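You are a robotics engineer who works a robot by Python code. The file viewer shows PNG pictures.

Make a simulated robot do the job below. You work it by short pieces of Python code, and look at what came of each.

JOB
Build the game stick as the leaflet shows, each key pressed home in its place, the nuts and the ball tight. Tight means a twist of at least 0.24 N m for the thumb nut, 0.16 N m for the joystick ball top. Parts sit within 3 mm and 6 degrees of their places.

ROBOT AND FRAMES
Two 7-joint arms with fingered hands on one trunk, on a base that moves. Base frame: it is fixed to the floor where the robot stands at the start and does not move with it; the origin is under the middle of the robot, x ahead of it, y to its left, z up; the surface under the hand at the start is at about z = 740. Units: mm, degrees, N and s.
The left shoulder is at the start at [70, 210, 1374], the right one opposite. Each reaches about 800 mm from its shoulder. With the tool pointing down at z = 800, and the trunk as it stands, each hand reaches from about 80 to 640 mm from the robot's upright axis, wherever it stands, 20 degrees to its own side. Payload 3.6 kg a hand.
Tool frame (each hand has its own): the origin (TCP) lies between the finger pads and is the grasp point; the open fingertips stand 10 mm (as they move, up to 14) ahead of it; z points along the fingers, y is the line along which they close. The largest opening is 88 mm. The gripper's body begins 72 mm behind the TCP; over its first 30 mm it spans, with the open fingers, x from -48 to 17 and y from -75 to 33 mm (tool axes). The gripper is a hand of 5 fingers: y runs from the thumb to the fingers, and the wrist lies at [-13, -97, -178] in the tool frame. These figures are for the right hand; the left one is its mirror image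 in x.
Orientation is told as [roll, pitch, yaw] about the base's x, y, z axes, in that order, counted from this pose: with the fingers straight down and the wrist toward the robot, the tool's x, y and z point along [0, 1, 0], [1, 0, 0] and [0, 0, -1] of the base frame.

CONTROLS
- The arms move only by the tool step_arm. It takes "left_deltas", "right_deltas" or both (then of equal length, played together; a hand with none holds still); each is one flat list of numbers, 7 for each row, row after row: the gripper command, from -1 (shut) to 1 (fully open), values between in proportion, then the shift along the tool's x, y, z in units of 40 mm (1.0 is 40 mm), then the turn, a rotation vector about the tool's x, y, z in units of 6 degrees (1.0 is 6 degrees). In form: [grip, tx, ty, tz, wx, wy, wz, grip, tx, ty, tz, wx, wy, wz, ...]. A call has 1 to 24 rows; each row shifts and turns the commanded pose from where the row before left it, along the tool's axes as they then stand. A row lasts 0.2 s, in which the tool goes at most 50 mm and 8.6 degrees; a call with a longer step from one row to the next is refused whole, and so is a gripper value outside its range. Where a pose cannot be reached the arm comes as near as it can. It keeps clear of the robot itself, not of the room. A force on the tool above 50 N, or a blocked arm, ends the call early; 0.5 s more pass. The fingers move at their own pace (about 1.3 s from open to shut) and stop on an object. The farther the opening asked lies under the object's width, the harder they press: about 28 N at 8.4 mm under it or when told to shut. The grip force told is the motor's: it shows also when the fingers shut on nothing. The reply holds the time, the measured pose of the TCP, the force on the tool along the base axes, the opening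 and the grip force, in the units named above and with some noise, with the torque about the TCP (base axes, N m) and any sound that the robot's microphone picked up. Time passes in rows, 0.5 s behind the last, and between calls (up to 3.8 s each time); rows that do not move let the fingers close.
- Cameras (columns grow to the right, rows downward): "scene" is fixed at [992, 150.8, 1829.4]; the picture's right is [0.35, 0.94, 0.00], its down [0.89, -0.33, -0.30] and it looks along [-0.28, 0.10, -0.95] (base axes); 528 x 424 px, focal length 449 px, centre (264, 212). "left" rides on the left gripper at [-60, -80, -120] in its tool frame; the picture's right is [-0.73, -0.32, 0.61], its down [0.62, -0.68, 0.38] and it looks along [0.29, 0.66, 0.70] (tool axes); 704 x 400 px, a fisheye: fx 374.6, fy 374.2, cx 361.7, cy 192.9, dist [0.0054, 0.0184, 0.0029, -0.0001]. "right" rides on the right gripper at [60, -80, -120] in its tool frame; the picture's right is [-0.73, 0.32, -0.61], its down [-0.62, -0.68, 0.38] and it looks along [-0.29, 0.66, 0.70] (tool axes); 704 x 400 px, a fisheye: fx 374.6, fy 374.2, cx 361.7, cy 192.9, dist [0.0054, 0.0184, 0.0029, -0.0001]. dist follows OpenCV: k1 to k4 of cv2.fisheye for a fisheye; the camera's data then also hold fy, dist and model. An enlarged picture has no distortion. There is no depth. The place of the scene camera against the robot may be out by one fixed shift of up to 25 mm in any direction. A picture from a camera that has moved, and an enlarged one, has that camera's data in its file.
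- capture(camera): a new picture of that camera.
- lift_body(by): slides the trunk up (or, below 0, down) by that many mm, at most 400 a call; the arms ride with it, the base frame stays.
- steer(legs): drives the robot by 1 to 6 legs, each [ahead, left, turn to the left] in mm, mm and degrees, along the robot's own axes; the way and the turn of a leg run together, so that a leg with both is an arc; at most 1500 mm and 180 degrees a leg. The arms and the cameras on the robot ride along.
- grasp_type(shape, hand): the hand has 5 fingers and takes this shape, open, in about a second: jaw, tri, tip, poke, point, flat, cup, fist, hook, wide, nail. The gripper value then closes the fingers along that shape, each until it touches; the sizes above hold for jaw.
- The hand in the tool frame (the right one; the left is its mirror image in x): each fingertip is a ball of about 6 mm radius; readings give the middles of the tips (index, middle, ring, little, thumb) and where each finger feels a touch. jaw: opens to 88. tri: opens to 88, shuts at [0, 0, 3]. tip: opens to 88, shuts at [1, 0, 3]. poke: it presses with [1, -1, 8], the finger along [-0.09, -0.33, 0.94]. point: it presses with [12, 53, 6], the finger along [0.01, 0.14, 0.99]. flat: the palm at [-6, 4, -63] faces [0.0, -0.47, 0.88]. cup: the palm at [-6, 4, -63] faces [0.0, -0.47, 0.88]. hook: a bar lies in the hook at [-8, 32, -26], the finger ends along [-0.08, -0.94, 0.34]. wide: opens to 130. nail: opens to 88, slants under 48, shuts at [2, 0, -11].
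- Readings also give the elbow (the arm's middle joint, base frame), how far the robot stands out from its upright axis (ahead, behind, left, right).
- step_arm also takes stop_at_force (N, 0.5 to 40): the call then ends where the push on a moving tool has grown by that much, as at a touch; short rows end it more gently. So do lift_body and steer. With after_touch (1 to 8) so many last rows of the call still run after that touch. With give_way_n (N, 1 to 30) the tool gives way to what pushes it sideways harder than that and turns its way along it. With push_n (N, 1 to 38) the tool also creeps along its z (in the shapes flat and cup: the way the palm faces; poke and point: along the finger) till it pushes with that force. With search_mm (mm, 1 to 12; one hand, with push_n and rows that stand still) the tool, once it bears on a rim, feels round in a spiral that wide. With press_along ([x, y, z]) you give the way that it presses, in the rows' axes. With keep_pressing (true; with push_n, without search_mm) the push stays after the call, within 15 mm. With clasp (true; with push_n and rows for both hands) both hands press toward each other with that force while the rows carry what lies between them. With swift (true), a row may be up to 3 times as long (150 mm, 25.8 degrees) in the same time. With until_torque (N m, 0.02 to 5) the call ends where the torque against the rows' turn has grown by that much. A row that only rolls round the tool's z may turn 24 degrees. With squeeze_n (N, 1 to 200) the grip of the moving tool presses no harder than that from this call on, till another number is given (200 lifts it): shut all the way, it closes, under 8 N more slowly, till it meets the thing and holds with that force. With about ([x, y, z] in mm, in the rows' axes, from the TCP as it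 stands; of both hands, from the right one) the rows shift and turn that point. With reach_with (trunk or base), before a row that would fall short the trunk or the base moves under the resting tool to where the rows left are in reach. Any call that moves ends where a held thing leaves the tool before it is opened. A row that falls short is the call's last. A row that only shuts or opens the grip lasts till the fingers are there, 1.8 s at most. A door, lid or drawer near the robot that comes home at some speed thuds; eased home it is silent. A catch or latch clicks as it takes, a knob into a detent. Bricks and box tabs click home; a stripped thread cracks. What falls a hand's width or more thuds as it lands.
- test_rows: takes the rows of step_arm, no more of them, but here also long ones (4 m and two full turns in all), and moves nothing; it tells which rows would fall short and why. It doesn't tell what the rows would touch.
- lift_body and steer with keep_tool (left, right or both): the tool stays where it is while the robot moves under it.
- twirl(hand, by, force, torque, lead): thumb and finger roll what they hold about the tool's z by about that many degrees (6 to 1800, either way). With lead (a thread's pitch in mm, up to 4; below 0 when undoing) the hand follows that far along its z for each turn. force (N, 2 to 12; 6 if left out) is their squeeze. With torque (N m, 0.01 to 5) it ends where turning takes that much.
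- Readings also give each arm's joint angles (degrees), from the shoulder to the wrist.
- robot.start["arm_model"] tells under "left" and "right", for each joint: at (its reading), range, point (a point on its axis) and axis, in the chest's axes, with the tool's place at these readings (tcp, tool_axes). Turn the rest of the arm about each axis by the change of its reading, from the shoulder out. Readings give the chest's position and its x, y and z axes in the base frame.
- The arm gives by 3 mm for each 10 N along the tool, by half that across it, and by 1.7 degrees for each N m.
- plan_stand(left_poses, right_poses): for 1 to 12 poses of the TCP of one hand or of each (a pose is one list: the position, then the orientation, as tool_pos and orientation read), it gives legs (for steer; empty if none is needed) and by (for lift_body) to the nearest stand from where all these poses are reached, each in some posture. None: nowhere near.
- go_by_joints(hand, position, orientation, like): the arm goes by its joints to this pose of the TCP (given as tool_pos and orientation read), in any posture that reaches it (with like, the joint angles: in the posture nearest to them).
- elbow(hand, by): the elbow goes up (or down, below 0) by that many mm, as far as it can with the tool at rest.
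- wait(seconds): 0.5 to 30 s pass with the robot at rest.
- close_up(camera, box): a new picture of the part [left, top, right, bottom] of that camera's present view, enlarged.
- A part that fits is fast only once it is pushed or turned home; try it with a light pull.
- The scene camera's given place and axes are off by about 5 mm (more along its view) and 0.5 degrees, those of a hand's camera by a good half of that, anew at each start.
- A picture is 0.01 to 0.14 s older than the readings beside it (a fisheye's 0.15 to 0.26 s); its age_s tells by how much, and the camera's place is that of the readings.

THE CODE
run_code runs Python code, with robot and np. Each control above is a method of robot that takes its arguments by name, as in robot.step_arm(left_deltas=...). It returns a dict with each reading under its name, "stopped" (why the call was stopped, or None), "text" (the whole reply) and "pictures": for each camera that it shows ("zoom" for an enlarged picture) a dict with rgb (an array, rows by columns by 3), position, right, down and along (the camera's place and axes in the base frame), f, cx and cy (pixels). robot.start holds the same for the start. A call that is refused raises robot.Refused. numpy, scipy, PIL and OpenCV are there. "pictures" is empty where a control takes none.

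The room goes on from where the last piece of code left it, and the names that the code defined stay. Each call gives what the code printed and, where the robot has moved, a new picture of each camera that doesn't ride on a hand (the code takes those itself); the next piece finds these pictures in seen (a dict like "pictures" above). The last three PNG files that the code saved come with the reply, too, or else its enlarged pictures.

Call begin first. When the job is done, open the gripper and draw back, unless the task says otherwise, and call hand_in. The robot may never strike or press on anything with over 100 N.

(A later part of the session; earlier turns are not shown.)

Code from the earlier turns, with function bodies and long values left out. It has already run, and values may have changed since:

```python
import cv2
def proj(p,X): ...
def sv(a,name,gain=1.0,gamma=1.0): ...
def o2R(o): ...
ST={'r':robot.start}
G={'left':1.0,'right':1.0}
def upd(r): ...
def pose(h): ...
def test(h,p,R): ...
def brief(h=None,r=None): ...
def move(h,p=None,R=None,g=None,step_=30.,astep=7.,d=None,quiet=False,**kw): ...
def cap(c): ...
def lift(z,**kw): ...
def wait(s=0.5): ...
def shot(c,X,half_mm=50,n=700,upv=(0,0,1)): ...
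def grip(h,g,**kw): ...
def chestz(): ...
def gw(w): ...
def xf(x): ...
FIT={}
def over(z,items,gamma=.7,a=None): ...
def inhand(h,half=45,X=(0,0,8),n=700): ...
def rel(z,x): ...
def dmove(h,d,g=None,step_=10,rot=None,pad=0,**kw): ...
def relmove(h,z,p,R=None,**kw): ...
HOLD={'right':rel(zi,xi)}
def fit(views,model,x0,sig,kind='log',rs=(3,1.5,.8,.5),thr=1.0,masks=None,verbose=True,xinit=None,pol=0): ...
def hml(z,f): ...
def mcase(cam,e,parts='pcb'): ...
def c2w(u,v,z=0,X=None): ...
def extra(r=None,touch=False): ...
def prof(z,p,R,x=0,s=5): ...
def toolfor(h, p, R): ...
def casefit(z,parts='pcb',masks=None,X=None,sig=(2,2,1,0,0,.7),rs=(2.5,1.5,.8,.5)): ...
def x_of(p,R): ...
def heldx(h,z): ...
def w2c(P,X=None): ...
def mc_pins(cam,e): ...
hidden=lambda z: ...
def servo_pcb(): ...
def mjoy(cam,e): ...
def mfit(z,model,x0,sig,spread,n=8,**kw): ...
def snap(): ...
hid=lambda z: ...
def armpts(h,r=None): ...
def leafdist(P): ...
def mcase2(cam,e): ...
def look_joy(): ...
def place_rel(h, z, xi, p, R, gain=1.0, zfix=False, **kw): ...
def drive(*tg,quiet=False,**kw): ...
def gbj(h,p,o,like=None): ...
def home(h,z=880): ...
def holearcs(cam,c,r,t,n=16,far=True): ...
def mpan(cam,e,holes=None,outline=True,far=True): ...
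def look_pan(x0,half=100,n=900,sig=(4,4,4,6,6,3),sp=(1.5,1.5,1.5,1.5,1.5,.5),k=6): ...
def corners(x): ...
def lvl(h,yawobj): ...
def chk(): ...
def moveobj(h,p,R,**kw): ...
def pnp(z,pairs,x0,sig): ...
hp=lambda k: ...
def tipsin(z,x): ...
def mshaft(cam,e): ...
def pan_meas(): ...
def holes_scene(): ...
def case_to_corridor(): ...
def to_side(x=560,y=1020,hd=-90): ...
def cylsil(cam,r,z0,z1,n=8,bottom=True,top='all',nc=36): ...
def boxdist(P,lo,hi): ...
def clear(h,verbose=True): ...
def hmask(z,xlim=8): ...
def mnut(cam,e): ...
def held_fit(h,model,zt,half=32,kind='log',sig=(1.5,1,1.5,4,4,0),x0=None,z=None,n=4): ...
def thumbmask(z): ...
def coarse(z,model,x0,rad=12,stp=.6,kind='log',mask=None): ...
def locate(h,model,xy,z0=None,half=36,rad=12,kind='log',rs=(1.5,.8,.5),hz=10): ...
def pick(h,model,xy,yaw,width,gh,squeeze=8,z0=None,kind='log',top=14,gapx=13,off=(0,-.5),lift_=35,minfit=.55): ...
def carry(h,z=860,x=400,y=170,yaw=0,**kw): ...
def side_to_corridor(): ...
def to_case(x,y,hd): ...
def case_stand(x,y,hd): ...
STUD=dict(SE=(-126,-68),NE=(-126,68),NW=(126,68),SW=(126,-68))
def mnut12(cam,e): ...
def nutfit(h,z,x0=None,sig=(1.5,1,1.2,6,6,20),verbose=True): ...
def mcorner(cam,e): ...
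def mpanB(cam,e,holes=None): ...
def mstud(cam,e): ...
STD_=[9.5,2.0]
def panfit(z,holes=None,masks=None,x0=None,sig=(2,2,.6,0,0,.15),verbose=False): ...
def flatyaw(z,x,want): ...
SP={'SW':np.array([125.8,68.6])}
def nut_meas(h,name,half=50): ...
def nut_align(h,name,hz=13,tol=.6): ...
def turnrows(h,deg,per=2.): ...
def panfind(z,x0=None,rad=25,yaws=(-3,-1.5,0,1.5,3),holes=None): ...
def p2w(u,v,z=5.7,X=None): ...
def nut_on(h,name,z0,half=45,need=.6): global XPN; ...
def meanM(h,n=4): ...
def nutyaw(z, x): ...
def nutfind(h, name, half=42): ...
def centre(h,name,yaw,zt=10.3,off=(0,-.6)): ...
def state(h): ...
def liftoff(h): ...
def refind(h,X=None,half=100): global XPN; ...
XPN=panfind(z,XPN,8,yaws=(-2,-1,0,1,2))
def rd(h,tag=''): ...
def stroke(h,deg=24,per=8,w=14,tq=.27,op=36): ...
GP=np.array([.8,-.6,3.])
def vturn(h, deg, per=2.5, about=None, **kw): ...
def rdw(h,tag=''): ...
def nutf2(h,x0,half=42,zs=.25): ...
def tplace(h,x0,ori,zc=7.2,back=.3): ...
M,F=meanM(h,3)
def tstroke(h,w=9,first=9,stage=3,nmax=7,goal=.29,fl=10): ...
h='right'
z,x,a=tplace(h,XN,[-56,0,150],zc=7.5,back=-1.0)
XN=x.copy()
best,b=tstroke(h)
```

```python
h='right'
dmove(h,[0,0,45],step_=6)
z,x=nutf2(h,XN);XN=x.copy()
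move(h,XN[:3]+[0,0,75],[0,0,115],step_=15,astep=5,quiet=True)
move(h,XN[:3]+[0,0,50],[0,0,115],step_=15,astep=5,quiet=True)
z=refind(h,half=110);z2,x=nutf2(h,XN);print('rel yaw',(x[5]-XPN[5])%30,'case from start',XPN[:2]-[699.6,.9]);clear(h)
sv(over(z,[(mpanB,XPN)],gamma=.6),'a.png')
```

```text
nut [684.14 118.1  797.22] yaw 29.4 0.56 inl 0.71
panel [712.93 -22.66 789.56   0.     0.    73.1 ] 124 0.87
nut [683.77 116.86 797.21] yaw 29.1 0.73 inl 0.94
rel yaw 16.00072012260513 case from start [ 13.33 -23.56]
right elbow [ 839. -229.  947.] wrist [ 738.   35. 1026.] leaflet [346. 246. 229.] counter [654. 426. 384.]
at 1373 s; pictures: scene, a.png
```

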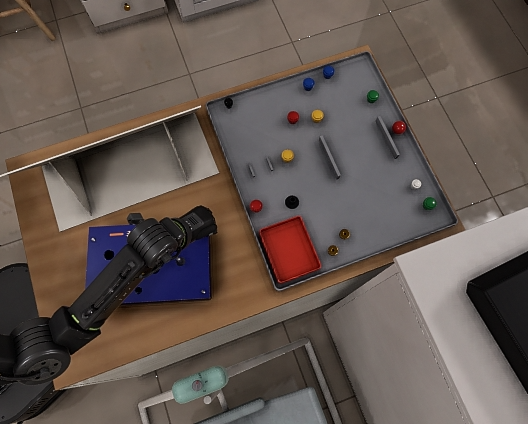

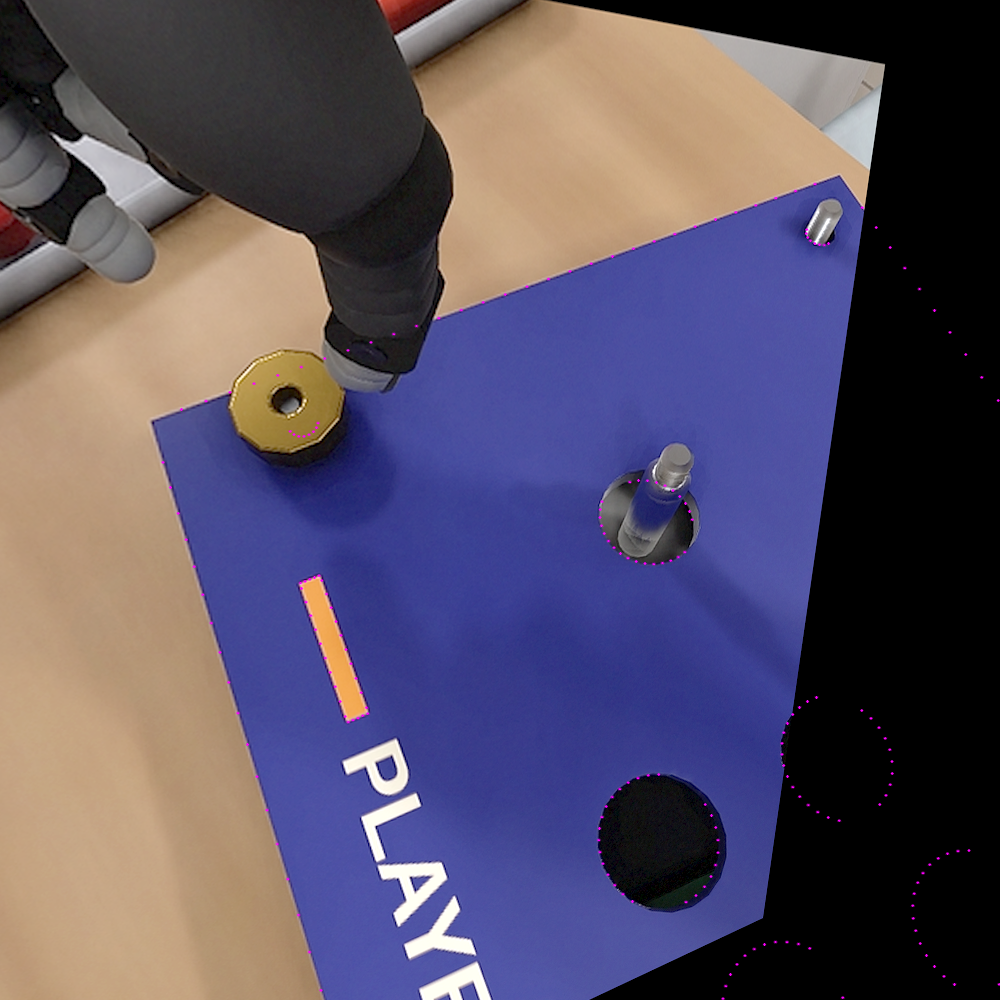

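```python
lift(1200);print(pose('right')[0],pose('left')[0])
carry('right',z=890,quiet=True);clear('right')
drive((652,-790,115),quiet=True)
carry('left',z=890,quiet=True)
drive((652,-900,90),quiet=True);drive((380,-900,90))
brief()
wait();P=cap('left');q=proj(P,np.array([[181,-445,0.]]));print(q)
a=P['rgb'].copy();cv2.circle(a,tuple(int(v) for v in q[0]),14,(255,0,255),1);sv(a,'a.png')
```

```text
[684.5 118.7 913.4] [ 329.8 -340.5  891.9]
right elbow [ 978. -236. 1095.] wrist [ 690. -277. 1068.] leaflet [442. 214. 172.] counter [657. 657. 676.]
base [ 388.3 -893.9   89.9] t 1384.3
left pos [206.6, -491.8, 889.4] ori [-0.1, -0.1, 90.0] F [0.6, 0.0, -0.2] M [0.01, -0.01, 0.02] gap 37.0 gf 0.0 q [87, 57, -119, 137, 25, -71, 98] | t 1384.3
right pos [553.2, -497.6, 890.9] ori [-0.3, 0.1, 89.6] F [-1.2, 0.1, 0.4] M [0.01, 0.0, 0.0] gap 37.9 gf 0.2 q [53, 60, -82, 138, 23, -81, 81] | t 1384.3
[[564.46 331.29]]
at 1385 s; pictures: scene, a.png
```

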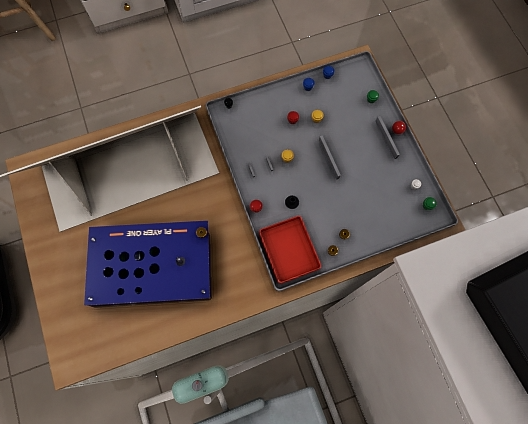

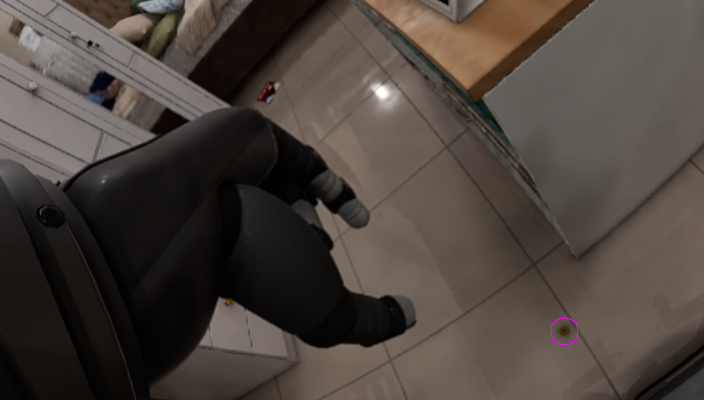

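```python
print(ST['r']['trunk travel left (down, up)'],chestz())
lift(chestz()-350,stop_at_force=15);lift(chestz()-330,stop_at_force=15);brief();print(chestz(),ST['r']['left_elbow'],ST['r']['right_elbow'])
h='left'
test(h,[181,-445,12],[0,0,90])
wait();z=shot(h,[181,-445,6],50,700);sv(z['rgb'],'a.png')
```

```text
[-734.0, 206.0] 1197.3
left pos [207.9, -493.1, 210.4] ori [0.0, -0.1, 90.0] F [0.2, 0.7, 0.6] M [0.01, 0.01, 0.0] gap 37.0 gf 0.2 q [87, 57, -118, 137, 25, -71, 98] | t 1428.4
right pos [554.7, -497.3, 210.9] ori [-0.3, 0.1, 89.6] F [-0.9, 0.5, 0.0] M [-0.03, -0.05, 0.01] gap 37.9 gf 0.1 q [53, 60, -82, 138, 23, -81, 81] | t 1428.4
519.9 [-74.2, -642.9, 498.3] [842.2, -682.7, 418.4]
every row is in reach
left fingertips at the last pose, as now bent (base frame): [[181.0, -419.0, 8.0], [174.0, -447.0, 52.0], [161.0, -450.0, 58.0], [151.0, -451.0, 64.0], [181.0, -470.0, 9.0]]
at 1429 s; pictures: scene, a.png
```

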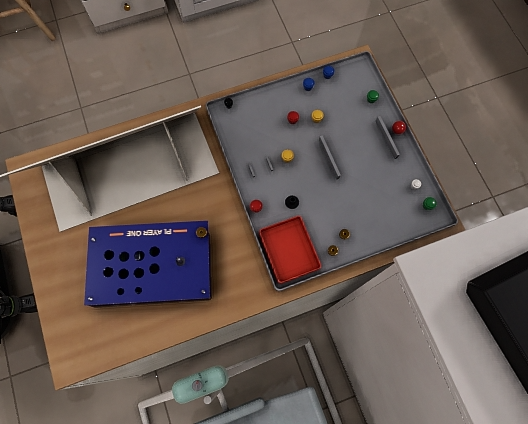

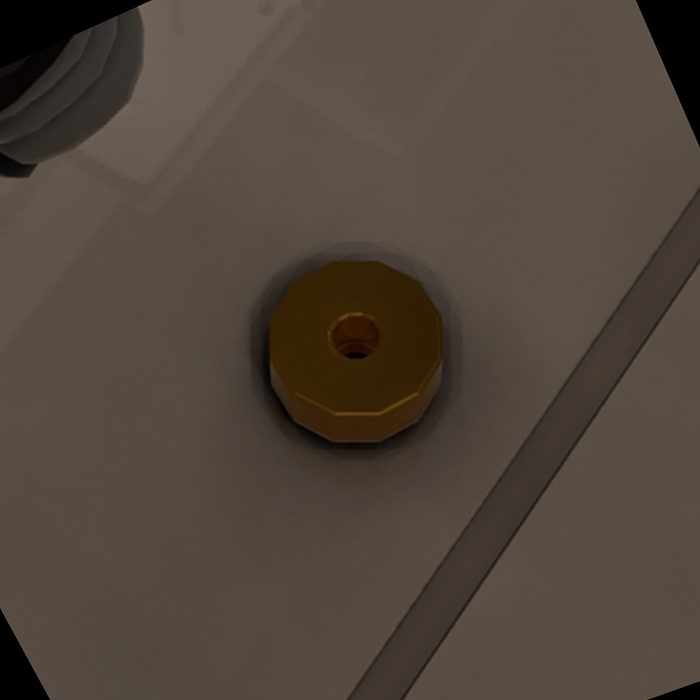

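```python
def pick_nut(h,xy,z0,yaw0,sq=9,zt=10.3):
    # z0: surface it lies on
    x=np.r_[xy,z0+1.0,0,0,0]
    move(h,[xy[0],xy[1],z0+70],[0,0,yaw0],g=gw(37),step_=20,quiet=True)
    wait();z=shot(h,x[:3]+[0,0,6],42,800);x=coarse(z,mnut,x,14,.6)
    z,x=nutf2(h,x,zs=1.0)
    yaw=yaw0+((x[5]+15-yaw0+15)%30-15);Rt=o2R([0,0,yaw]);o=-Rt@np.array([0,-.6,0])
    relmove(h,z,x[:3]+o+[0,0,30],Rt,step_=10,pad=1)
    for it in range(3):
        z,x=nutf2(h,x,zs=.7);d=x[:3]+o+[0,0,30]-z['tp']
        if FIT['inl']<.45:sv(over(z,[(mnut12,x)],gamma=.6),'a.png');raise RuntimeError('poor fit')
        if np.hypot(*d[:2])<1.5:break
        dmove(h,d,step_=5,pad=1)
    a=over(z,[(mnut12,x)],gamma=.6)
    r=relmove(h,z,x[:3]+o+[0,0,zt],Rt,step_=3,stop_at_force=2.5,pad=1)
    for it in range(2):
        z,x=nutf2(h,x,zs=.5);d=x[:3]+o+[0,0,zt]-z['tp'];print(' d',d)
        if np.hypot(*d[:2])<1.1 and abs(d[2])<1.3:break
        dmove(h,d*.9,step_=3,stop_at_force=2.5,pad=1)
    HOLD[h]=rel(z,x)
    grip(h,-1,squeeze_n=sq);rdw(h,'shut')
    dmove(h,[0,0,8],step_=2);dmove(h,[0,0,30],step_=10);rdw(h,'up')
    wait();z=inhand(h,32,X=(0,0,5),n=800);xi=nutfit(h,z)
    return np.hstack([a,over(z,[(mnut12,xi)],gamma=.6)])
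sv(pick_nut('left',[181,-445],0,90),'a.png')
```

```text
nut [ 182.06 -446.      2.12] yaw 19.3 0.56 inl 0.61
nut [ 182.35 -445.83    2.37] yaw 19.2 0.65 inl 0.8
nut [ 183.41 -446.02    2.72] yaw 19.3 0.64 inl 0.82
nut [ 182.41 -447.68    2.77] yaw 18.6 0.48 inl 0.85
 d [ 1.88 -0.89  2.55]
nut [ 182.72 -446.89    2.84] yaw 19.0 0.51 inl 0.79
 d [-0.16  0.99 -0.73]
shut p [183.1, -447.3, 14.5] o [-0.2, -0.2, 94.6] F [-0.   0.   0.3] M [-0.01, 0.03, 0.0] gap 19.7 8.8 [[0.2, 13.8, 2.8], [-0.2, -17.6, 1.9]] [[-0.3, 11.2, 3.1], [0.1, -12.5, 2.8]]  
up p [185.6, -447.1, 50.5] o [-0.2, -0.2, 94.6] F [ 0.1  0.3 -0.7] M [0.01, 0.01, 0.0] gap 19.7 9.1 [[0.2, 13.8, 2.8], [-0.2, -17.6, 1.9]] [[0.7, 11.6, 2.9], [-1.8, -13.4, 1.3]]  
nut [ 184.18 -447.14   38.93    0.3    -2.38   21.21] inl 54 0.95 in hand [ 0.66 -1.05 12.18] sd [0.45 0.61 0.78 1.54 1.68 2.65]
at 1444 s; pictures: scene, a.png
```

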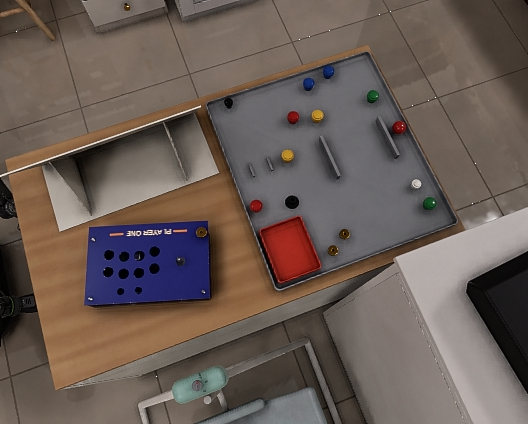

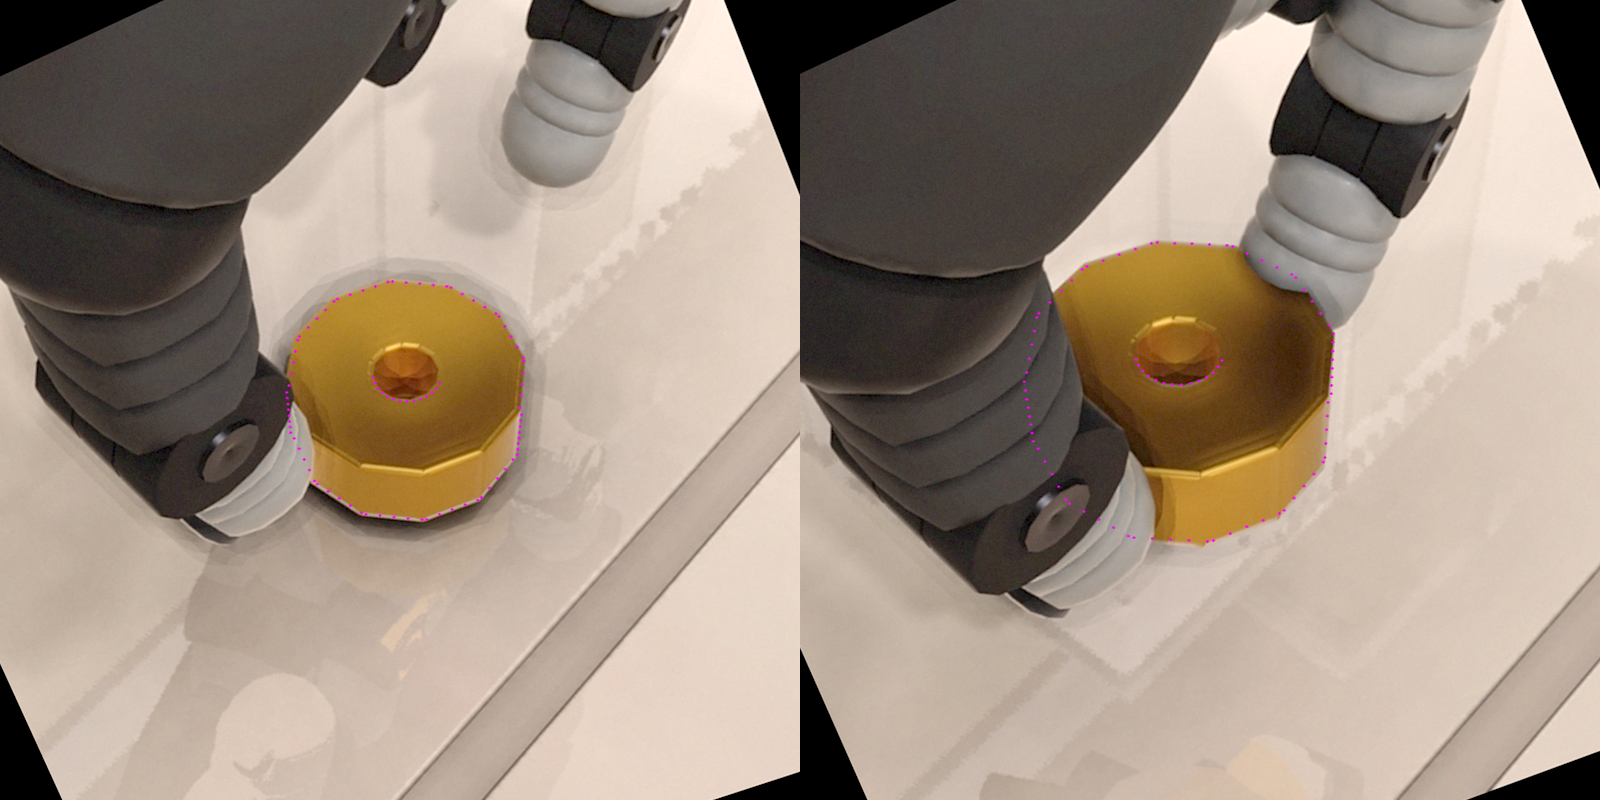

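```python
h='left'
carry(h,z=210,step_=20,quiet=True)
lift(chestz()+340);lift(1200);rdw(h)
drive((850,-900,90),quiet=True);rdw(h)
case_stand(850,-625,67);rdw(h);brief();clear(h)
wait();z=inhand(h,32,X=(0,0,5),n=600);xi=nutfit(h,z);sv(over(z,[(mnut12,xi)],gamma=.6),'a.png')
```

```text
p [218.5, -491.7, 893.0] o [0.1, 0.6, 89.8] F [ 1.1 -0.4  0. ] M [0.02, -0.02, 0.0] gap 20.0 8.8 [[0.2, 13.8, 2.8], [-0.5, -17.9, 1.8]] [[0.2, 11.3, 3.5], [0.0, -13.3, 2.4]]  
 p [688.5, -496.5, 894.7] o [0.1, 0.6, 90.5] F [ 0.2  0.  -0.9] M [0.0, -0.01, -0.03] gap 20.0 9.1 [[0.2, 13.8, 2.8], [-0.5, -17.9, 1.8]] [[-0.4, 11.0, 3.5], [-0.2, -13.1, 1.7]]  
base [ 854.9 -622.    67.1]
 p [860.0, -187.7, 893.8] o [0.2, 0.4, 66.7] F [ 0.3  0.9 -0.3] M [-0.03, -0.02, -0.01] gap 20.0 9.5 [[0.2, 13.8, 2.8], [-0.5, -17.9, 1.8]] [[0.4, 10.8, 2.7], [0.0, -12.7, 2.7]]  
left pos [860.0, -187.7, 893.8] ori [0.2, 0.4, 66.7] F [0.3, 0.9, -0.3] M [-0.03, -0.02, -0.01] gap 20.0 gf 9.5 q [87, 55, -117, 137, 27, -73, 98] | t 1466.2
right pos [1167.2, -324.6, 894.2] ori [-0.3, 0.0, 66.7] F [-0.2, -0.2, 0.3] M [-0.01, 0.02, -0.03] gap 37.9 gf 0.1 q [54, 60, -82, 139, 24, -81, 82] | t 1466.2
left elbow [ 545. -205. 1176.] wrist [ 811. -272. 1074.] leaflet [178. 178. 329.] counter [736. 698. 612.]
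nut [ 859.48 -188.7   881.53   -3.46   -2.54   -7.73] inl 53 0.93 in hand [ 0.53 -1.27 12.18] sd [0.28 0.68 0.76 1.37 1.82 2.85]
at 1467 s; pictures: scene, a.png
```

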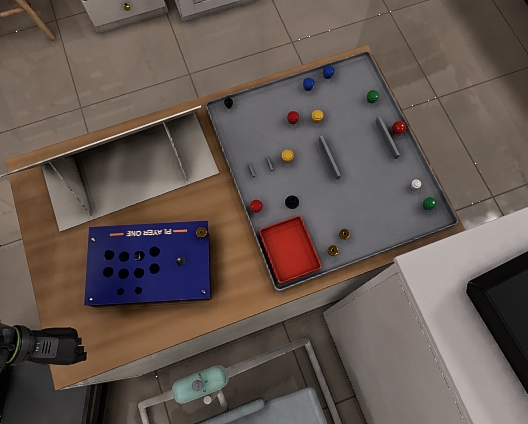

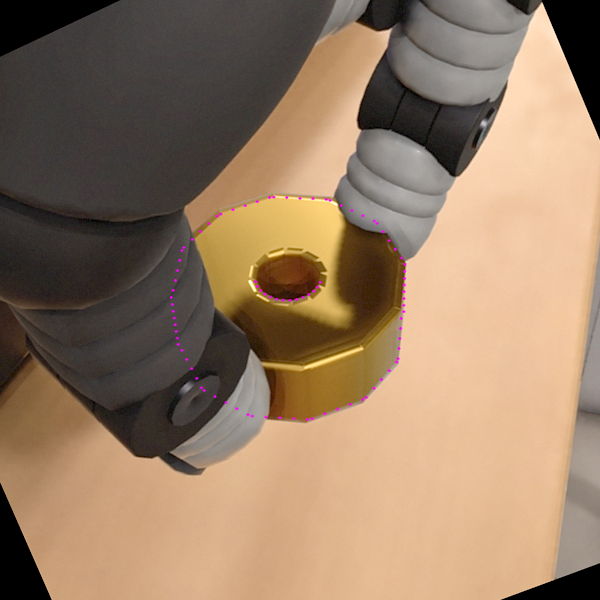

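```python
h='left'
c=p2w(105,55)
move(h,[c[0],c[1],870],[0,0,72],step_=25);clear(h)
move(h,[c[0],c[1],850],[0,0,72],step_=15,quiet=True);clear(h)
wait();z=shot(h,p2w(100,30),90,1000);XPN=panfind(z,XPN,12,yaws=(-1,0,1));print(STD_,SP,chestz())
sv(over(z,[(mpanB,XPN)],gamma=.6),'a.png')
```

```text
left pos [794.4, 58.8, 870.3] ori [-0.2, 0.0, 72.3] F [0.3, -0.8, -1.2] M [0.01, -0.01, 0.0] gap 20.0 gf 8.9 q [89, 53, -117, 86, 53, -37, 63] | t 1470.2
left elbow [ 555. -199. 1185.] wrist [ 752.  -30. 1048.] leaflet [189. 183. 261.] counter [728. 481. 383.]
left elbow [ 565. -196. 1174.] wrist [ 756.  -28. 1028.] leaflet [182. 177. 263.] counter [718. 477. 380.]
panel [712.93 -22.17 789.27   0.     0.    73.08] 69 0.68
[9.5, 2.0] {'SW': array([125.8,  68.6])} 1200.9
at 1472 s; pictures: scene, a.png
```

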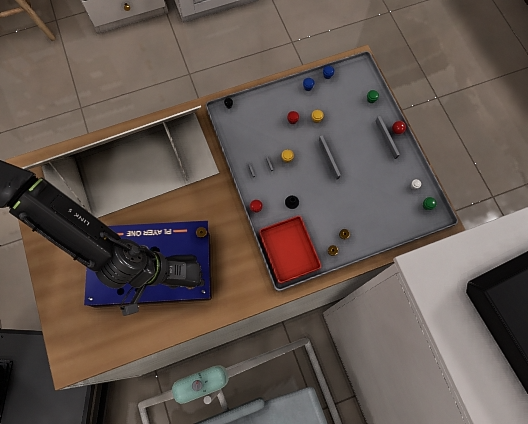

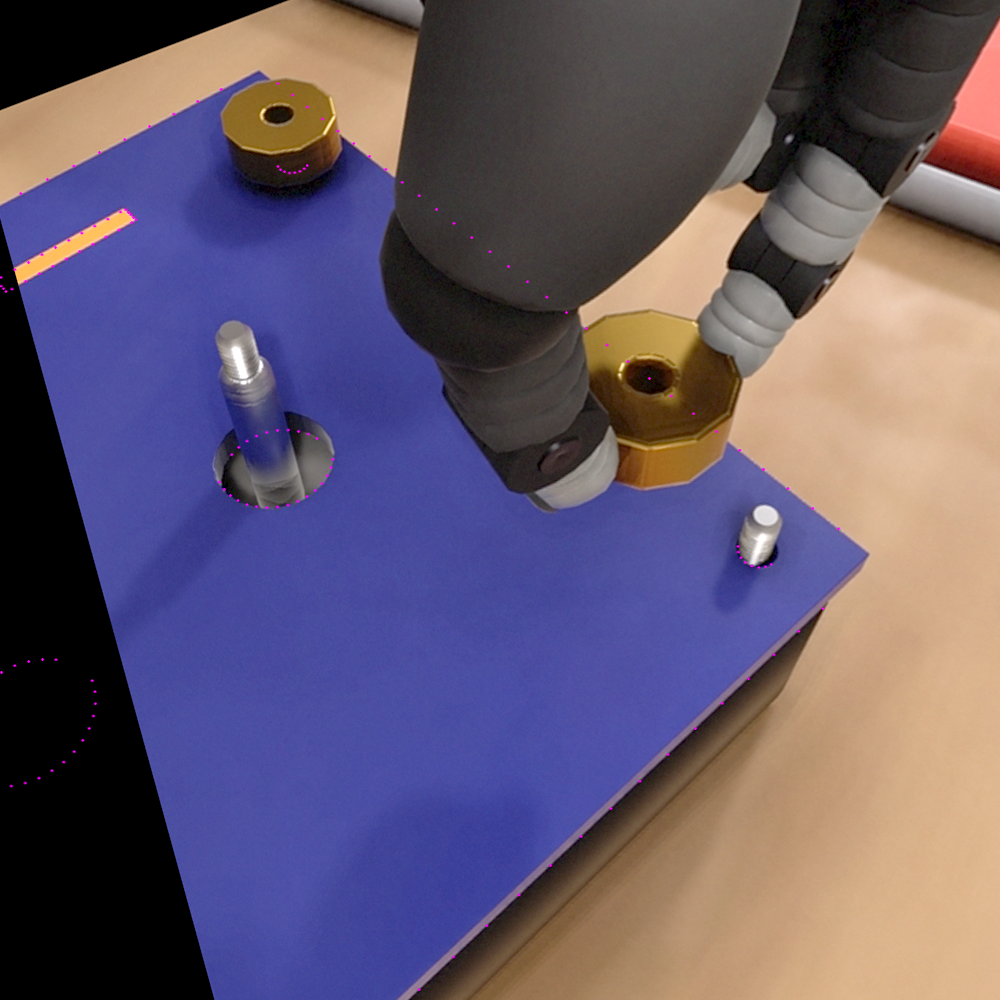

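```python
def stud_meas(h,name,half=40):
    u,v=STUD[name];wait();z=shot(h,p2w(u,v)+[0,0,4],half,1000);xp=panfit(z,[]);pin=FIT['inl'];pp,Rp=xf(xp)
    x0=np.r_[pp+Rp@[u,-v,5.7],0,0,0,9.8,2.0]
    x=fit(z,mstud,x0,[1,1,.05,0,0,0,.4,.3],rs=(1.2,.7,.4),masks=[thumbmask(z)],verbose=False)
    s=Rp.T@(x[:3]-pp);print('stud',name,s,x[6:],'inl',round(FIT['inl'],2),round(pin,2),'panel',xp)
    return z,xp,x,s[:2]
h='left'
z,xp,x,s=stud_meas(h,'NW');sv(over(z,[(mpanB,xp),(mstud,x)],gamma=.7),'a.png')
```

```text
stud NW [126.47 -67.12   5.7 ] [9.84 2.02] inl 0.96 0.79 panel [712.79 -22.16 789.22   0.     0.    73.08]
at 1472 s; pictures: scene, a.png
```

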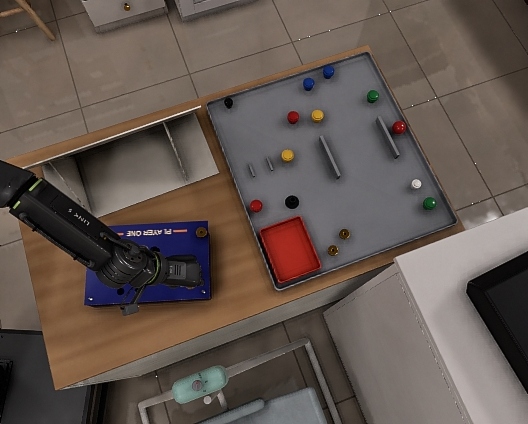

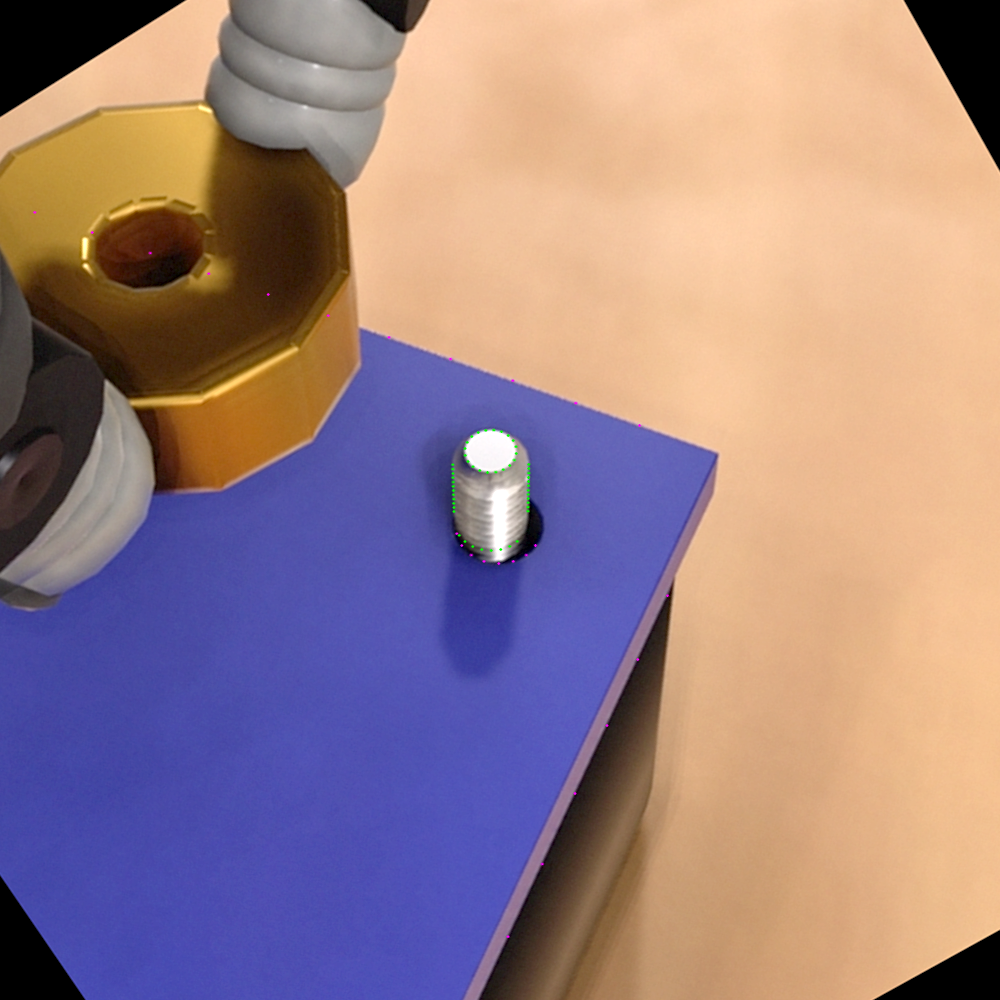

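```python
SP['NW']=np.array([126.3,-67.2])
def repinch(h,u,v,yaw,sq=6,zt=11.8):
    c=p2w(u,v);zp=XPN[2]+5.7
    move(h,[c[0],c[1],zp+13.4+14],[0,0,yaw],step_=12,quiet=True)
    r=dmove(h,[0,0,-20],step_=2,stop_at_force=2);rdw(h,'down')
    if not r['stopped']:raise RuntimeError('no touch')
    grip(h,gw(34))
    wait();z=inhand(h,32,X=(0,0,5),n=800);x=heldx(h,z);x=np.r_[x[:2],zp+1.2,0,0,0]
    z,x=nutf2(h,x,zs=.6)
    yw=yaw+((x[5]+15-yaw+15)%30-15);Rt=o2R([0,0,yw]);o=-Rt@np.array([0,-.8,0])
    relmove(h,z,x[:3]+o+[0,0,zt],Rt,step_=3,pad=1)
    for it in range(3):
        z,x=nutf2(h,x,zs=.5);d=x[:3]+o+[0,0,zt]-z['tp'];print(' d',d)
        if np.hypot(*d[:2])<.9 and abs(d[2])<1.1:break
        dmove(h,d*.85,step_=3,stop_at_force=2.5,pad=1)
    HOLD[h]=rel(z,x)
    grip(h,-1,squeeze_n=sq);rdw(h,'shut')
    dmove(h,[0,0,6],step_=2);dmove(h,[0,0,14],step_=5)
    wait();z=inhand(h,32,X=(0,0,5),n=800);xi=nutfit(h,z)
    return over(z,[(mnut12,xi)],gamma=.6)
h='left'
sv(repinch(h,88,52,72),'a.png')
```

```text
down p [787.7, 46.6, 810.0] o [-0.1, 0.1, 71.8] F [ 0.2 -0.3  0.9] M [-0.03, -0.01, -0.01] gap 20.2 9.0 [[0.2, 13.8, 2.8], [-0.5, -17.9, 1.8]] [[-0.4, 10.7, 3.1], [0.9, -12.8, 1.9]]  stopped in row 10 (left hand): the force on the tool changed by as much as was asked; the commanded pose now lies on the row's line, as far along as the tool got
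nut [785.93  47.69 796.39] yaw 25.8 0.56 inl 0.83
nut [787.15  46.65 796.62] yaw 25.9 0.57 inl 0.82
 d [ 0.26 -0.21  0.15]
shut p [787.3, 47.8, 809.0] o [-0.2, 0.2, 71.3] F [-0.1  0.2  0.3] M [0.03, 0.0, 0.02] gap 16.3 5.8 [[0.6, 14.2, 4.3], [0.2, -18.1, 3.5]] [[0.6, 9.9, 4.4], [-0.5, -14.3, 3.1]]  
nut [785.91  46.09 814.7    0.33   0.9   27.49] inl 55 0.92 in hand [-0.44 -1.51 11.91] sd [0.36 0.67 0.74 1.5  2.02 3.27]
at 1484 s; pictures: scene, a.png
```

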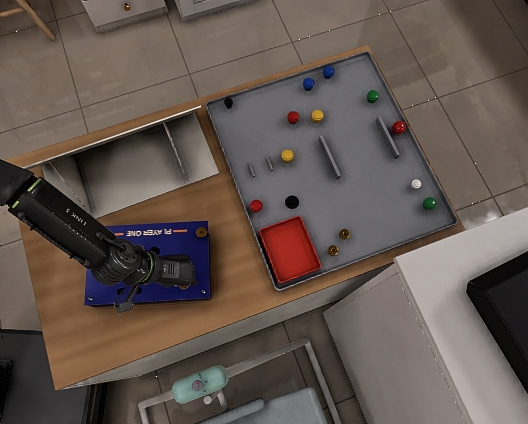

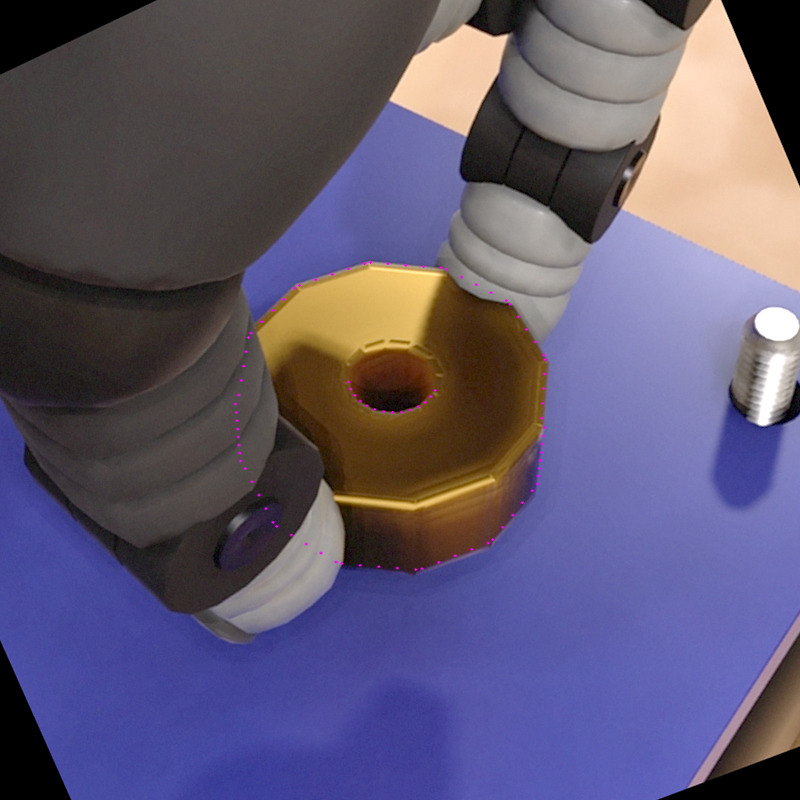

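```python
h='left'
z,xp,xi,c=nut_align(h,'NW',hz=14.5);a=over(z,[(mpanB,xp),(mnut12,xi)],gamma=.6);clear(h);brief(h)
sv(a,'a.png')
```

```text
nut-stud [-39.68  16.66  19.7 ] tilt [0.27 1.27] inl 0.96 0.88 in hand [-0.48 -1.59 11.9 ]
nut-stud [ 1.47 -0.77 15.06] tilt [0.05 1.34] inl 0.85 0.72 in hand [-0.55 -1.61 11.98]
nut-stud [ 0.66 -0.57 14.89] tilt [-0.18  1.13] inl 0.76 0.72 in hand [-0.63 -1.65 12.04]
nut-stud [-0.61  0.55 15.74] tilt [-0.2   1.12] inl 0.81 0.77 in hand [-0.6  -1.64 12.03]
nut-stud [-0.4  -0.27 15.41] tilt [-0.14  1.25] inl 0.81 0.77 in hand [-0.61 -1.66 12.04]
left elbow [ 597. -184. 1155.] wrist [ 772.   -9. 1000.] leaflet [181. 180. 279.] counter [691. 453. 356.]
left pos [814.2, 80.8, 823.0] ori [0.2, -0.2, 71.3] F [0.0, 0.1, -0.6] M [0.01, -0.02, 0.01] gap 16.1 gf 5.8 q [84, 44, -118, 73, 55, -31, 62] | t 1490.1
at 1490 s; pictures: scene, a.png
```

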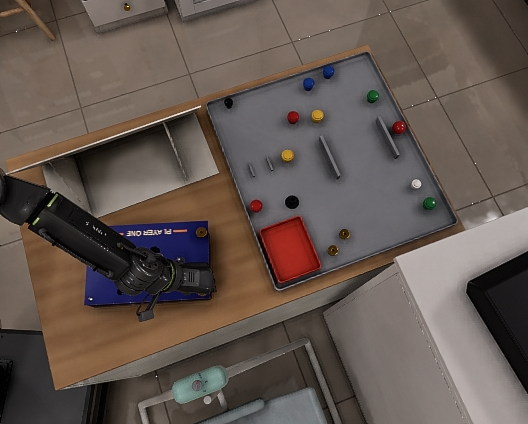

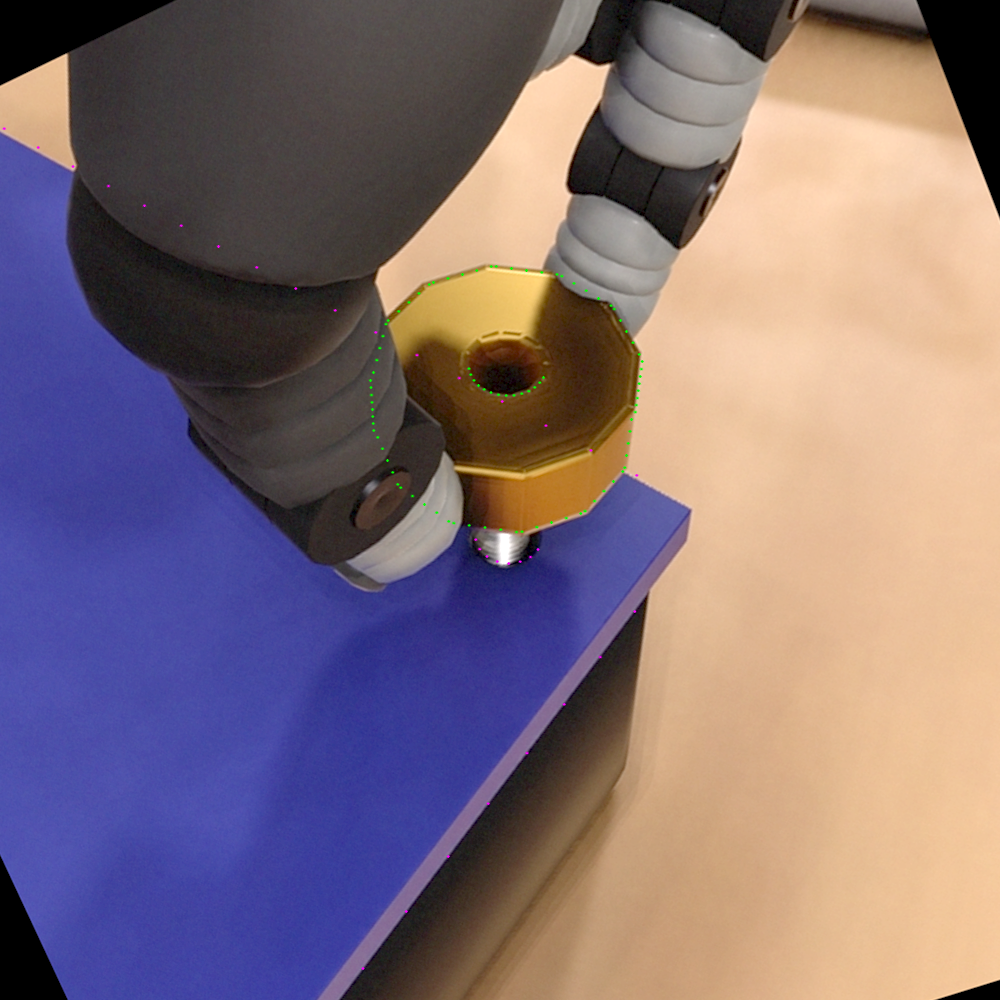

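```python
h='left'
r=dmove(h,[0,0,-13],step_=1.5,stop_at_force=1.5);rdw(h,'down')
z,xp,xi,c=nut_meas(h,'NW');sv(over(z,[(mpanB,xp),(mnut12,xi)],gamma=.6),'a.png')
```

```text
down p [814.5, 80.8, 812.8] o [0.2, -0.2, 71.3] F [ 0.6 -0.2  0.7] M [-0.02, 0.02, 0.0] gap 15.8 6.3 [[0.6, 14.2, 4.3], [0.2, -18.1, 3.5]] [[-0.8, 9.6, 4.3], [-0.1, -13.6, 3.4]]  stopped in row 9 (left hand): the force on the tool changed by as much as was asked; the commanded pose now lies on the row's line, as far along as the tool got
nut-stud [1.15 0.01 5.8 ] tilt [0.87 1.46] inl 0.89 0.57 in hand [-1.09 -1.59 12.15]
at 1493 s; pictures: scene, a.png
```

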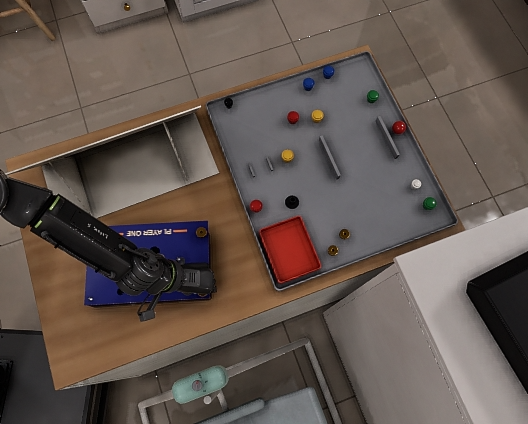

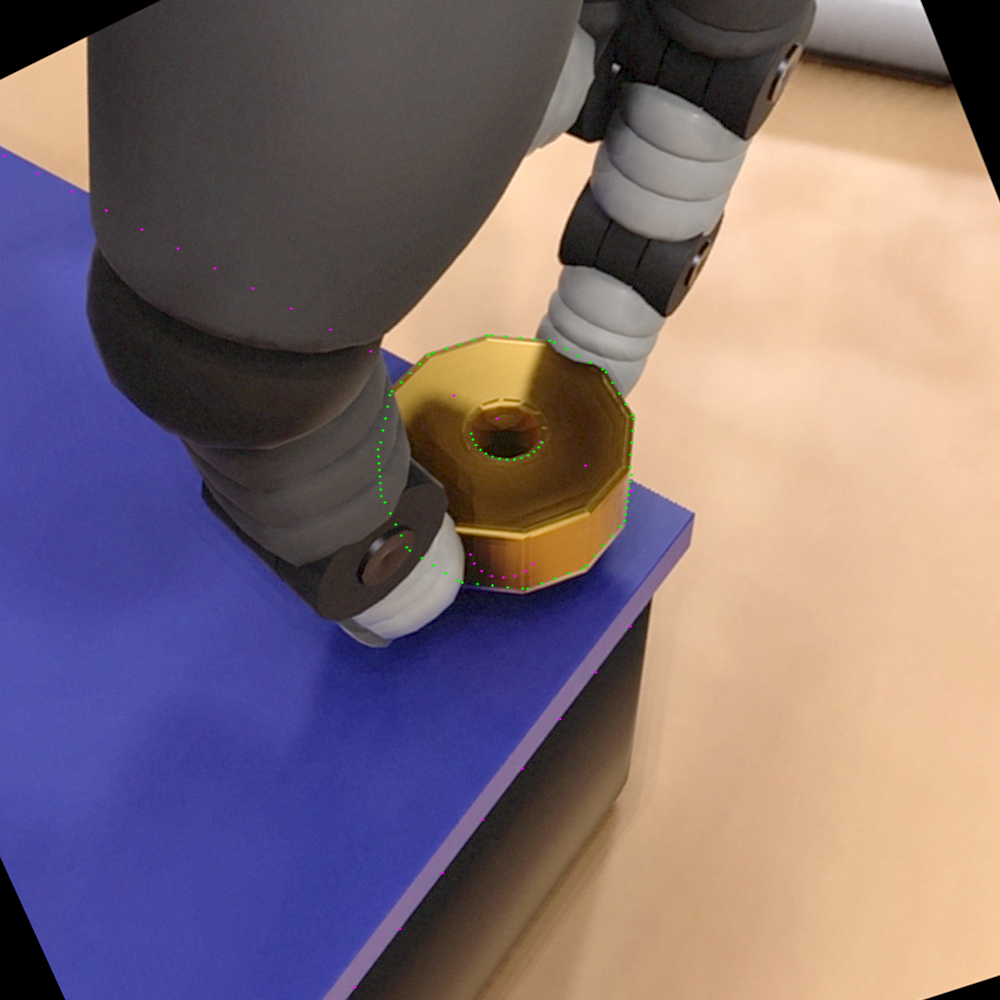

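```python
def tw(h,by,**kw):
    r=upd(robot.twirl(hand=h,by=by,**kw));G[h]=gw(r[h+'_finger_gap']);brief(h);return r
h='left'
r=tw(h,360,lead=1.0,torque=.1)
z,xp,x,c=nut_on(h,'NW',4.8,need=.4);sv(over(z,[(mpanB,xp),(mnut12,x)],gamma=.6),'a.png')
```

```text
left pos [813.6, 80.4, 812.4] ori [0.2, -0.2, 71.3] F [-0.8, -0.4, -0.4] M [0.0, 0.0, -0.01] gap 25.7 gf 0.0 q [83, 43, -120, 72, 54, -29, 64] | t 1515.3
  >> fingers rolled: 361.0
  >> strokes: 11
nut on stud [-0.02 -0.08  4.09] tilt [0.26 0.32] yaw 3.1 inl 0.83 0.86 panel [713.79 -22.7   73.07] tcp-nut [-2.37 -1.5  12.72]
at 1516 s; pictures: scene, a.png
```

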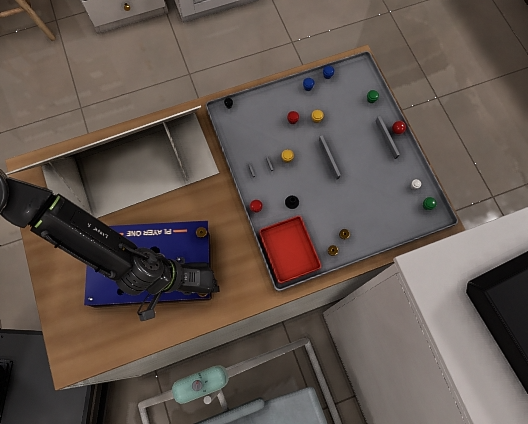

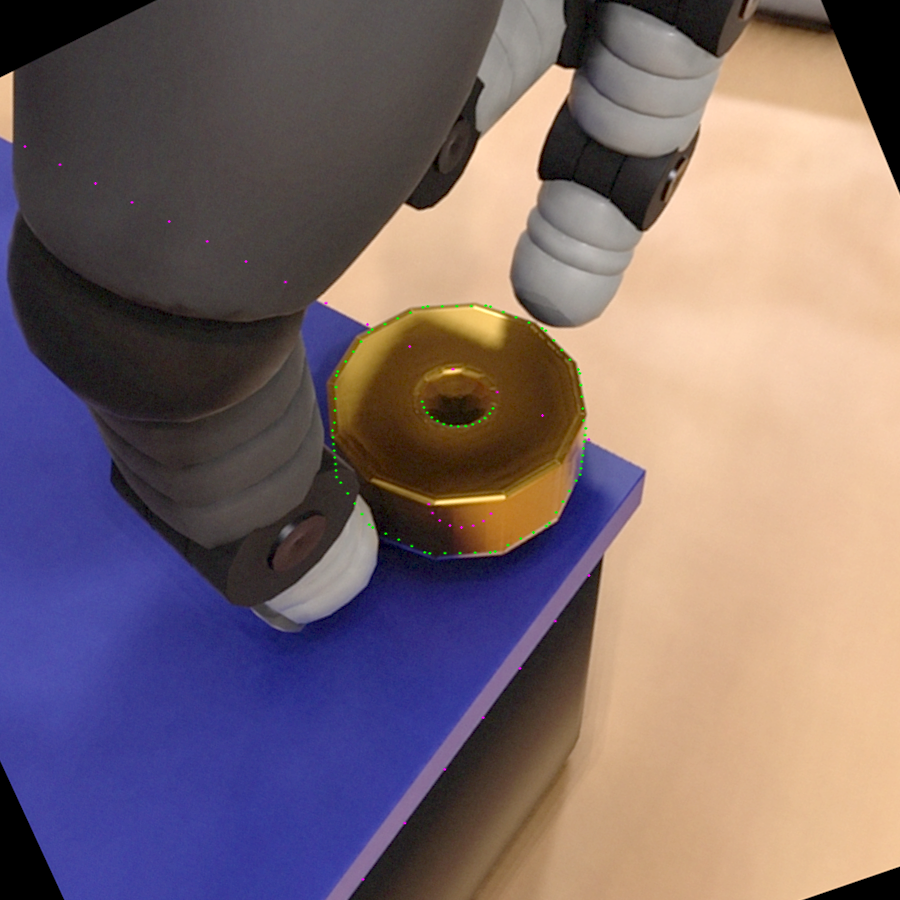

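```python
def run_down(h,name,z0,n=4,by=450):
    for it in range(n):
        z,xp,x,c=nut_on(h,name,z0,need=.4);z0=c[2]
        d=x[:3]-z['tR']@np.array([0,-1.0,0])+[0,0,12.3]-z['tp']
        if np.hypot(*d[:2])>1.0 or abs(d[2])>1.3:dmove(h,d*.9,step_=3,stop_at_force=2.5,pad=1)
        r=tw(h,by,lead=1.0,torque=.08)
        z0=max(1.2,z0-r.get('fingers rolled',by)/360)
        if r.get('fingers rolled',by)<by-25 or r['stopped']:break
    z,xp,x,c=nut_on(h,name,z0,need=.4);return z,xp,x,c
h='left'
z,xp,x,c=run_down(h,'NW',4.1,n=3);sv(over(z,[(mpanB,xp),(mnut12,x)],gamma=.6),'a.png')
```

```text
nut on stud [-0.1   0.03  3.52] tilt [ 0.71 -0.28] yaw 2.6 inl 0.75 0.52 panel [713.97 -22.18  73.07] tcp-nut [-2.26 -1.03 13.26]
left pos [815.1, 80.1, 809.6] ori [0.2, -0.2, 71.3] F [0.5, -0.4, 0.1] M [-0.03, -0.02, 0.0] gap 25.6 gf 0.1 q [82, 43, -119, 72, 54, -29, 64] | t 1547.7
  >> fingers rolled: 447.0
  >> strokes: 14
nut on stud [ 0.02 -0.13  2.51] tilt [0.03 0.56] yaw 10.1 inl 0.74 0.7 panel [712.63 -22.4   73.08] tcp-nut [ 0.55 -1.82 11.88]
left pos [815.5, 79.8, 810.1] ori [0.2, -0.2, 71.3] F [0.3, -0.2, -0.4] M [-0.01, 0.02, 0.0] gap 25.1 gf 0.1 q [82, 43, -119, 72, 54, -29, 64] | t 1582.3
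  >> fingers rolled: 448.0
  >> strokes: 16
nut on stud [-0.1   0.07  0.19] tilt [ 0.25 -0.81] yaw 12.8 inl 0.69 0.55 panel [712.88 -21.34  73.09] tcp-nut [ 1.19 -0.8  14.62]
left pos [818.7, 70.0, 805.3] ori [-0.3, -0.5, 114.2] F [0.5, 0.1, 0.1] M [-0.01, 0.01, -0.01] gap 45.3 gf 0.0 q [68, 37, -94, 70, 38, -68, 98] | t 1636.5
  >> fingers rolled: 169.0
  >> strokes: 6
  >> stopped: the twist at the wrist rose to the torque asked for
nut on stud [-0.15 -0.04  2.23] tilt [1.05 0.68] yaw 9.8 inl 0.7 0.44 panel [712.17 -21.67  73.1 ] tcp-nut [ 0.82 10.16  8.51]
at 1637 s; pictures: scene, a.png
```

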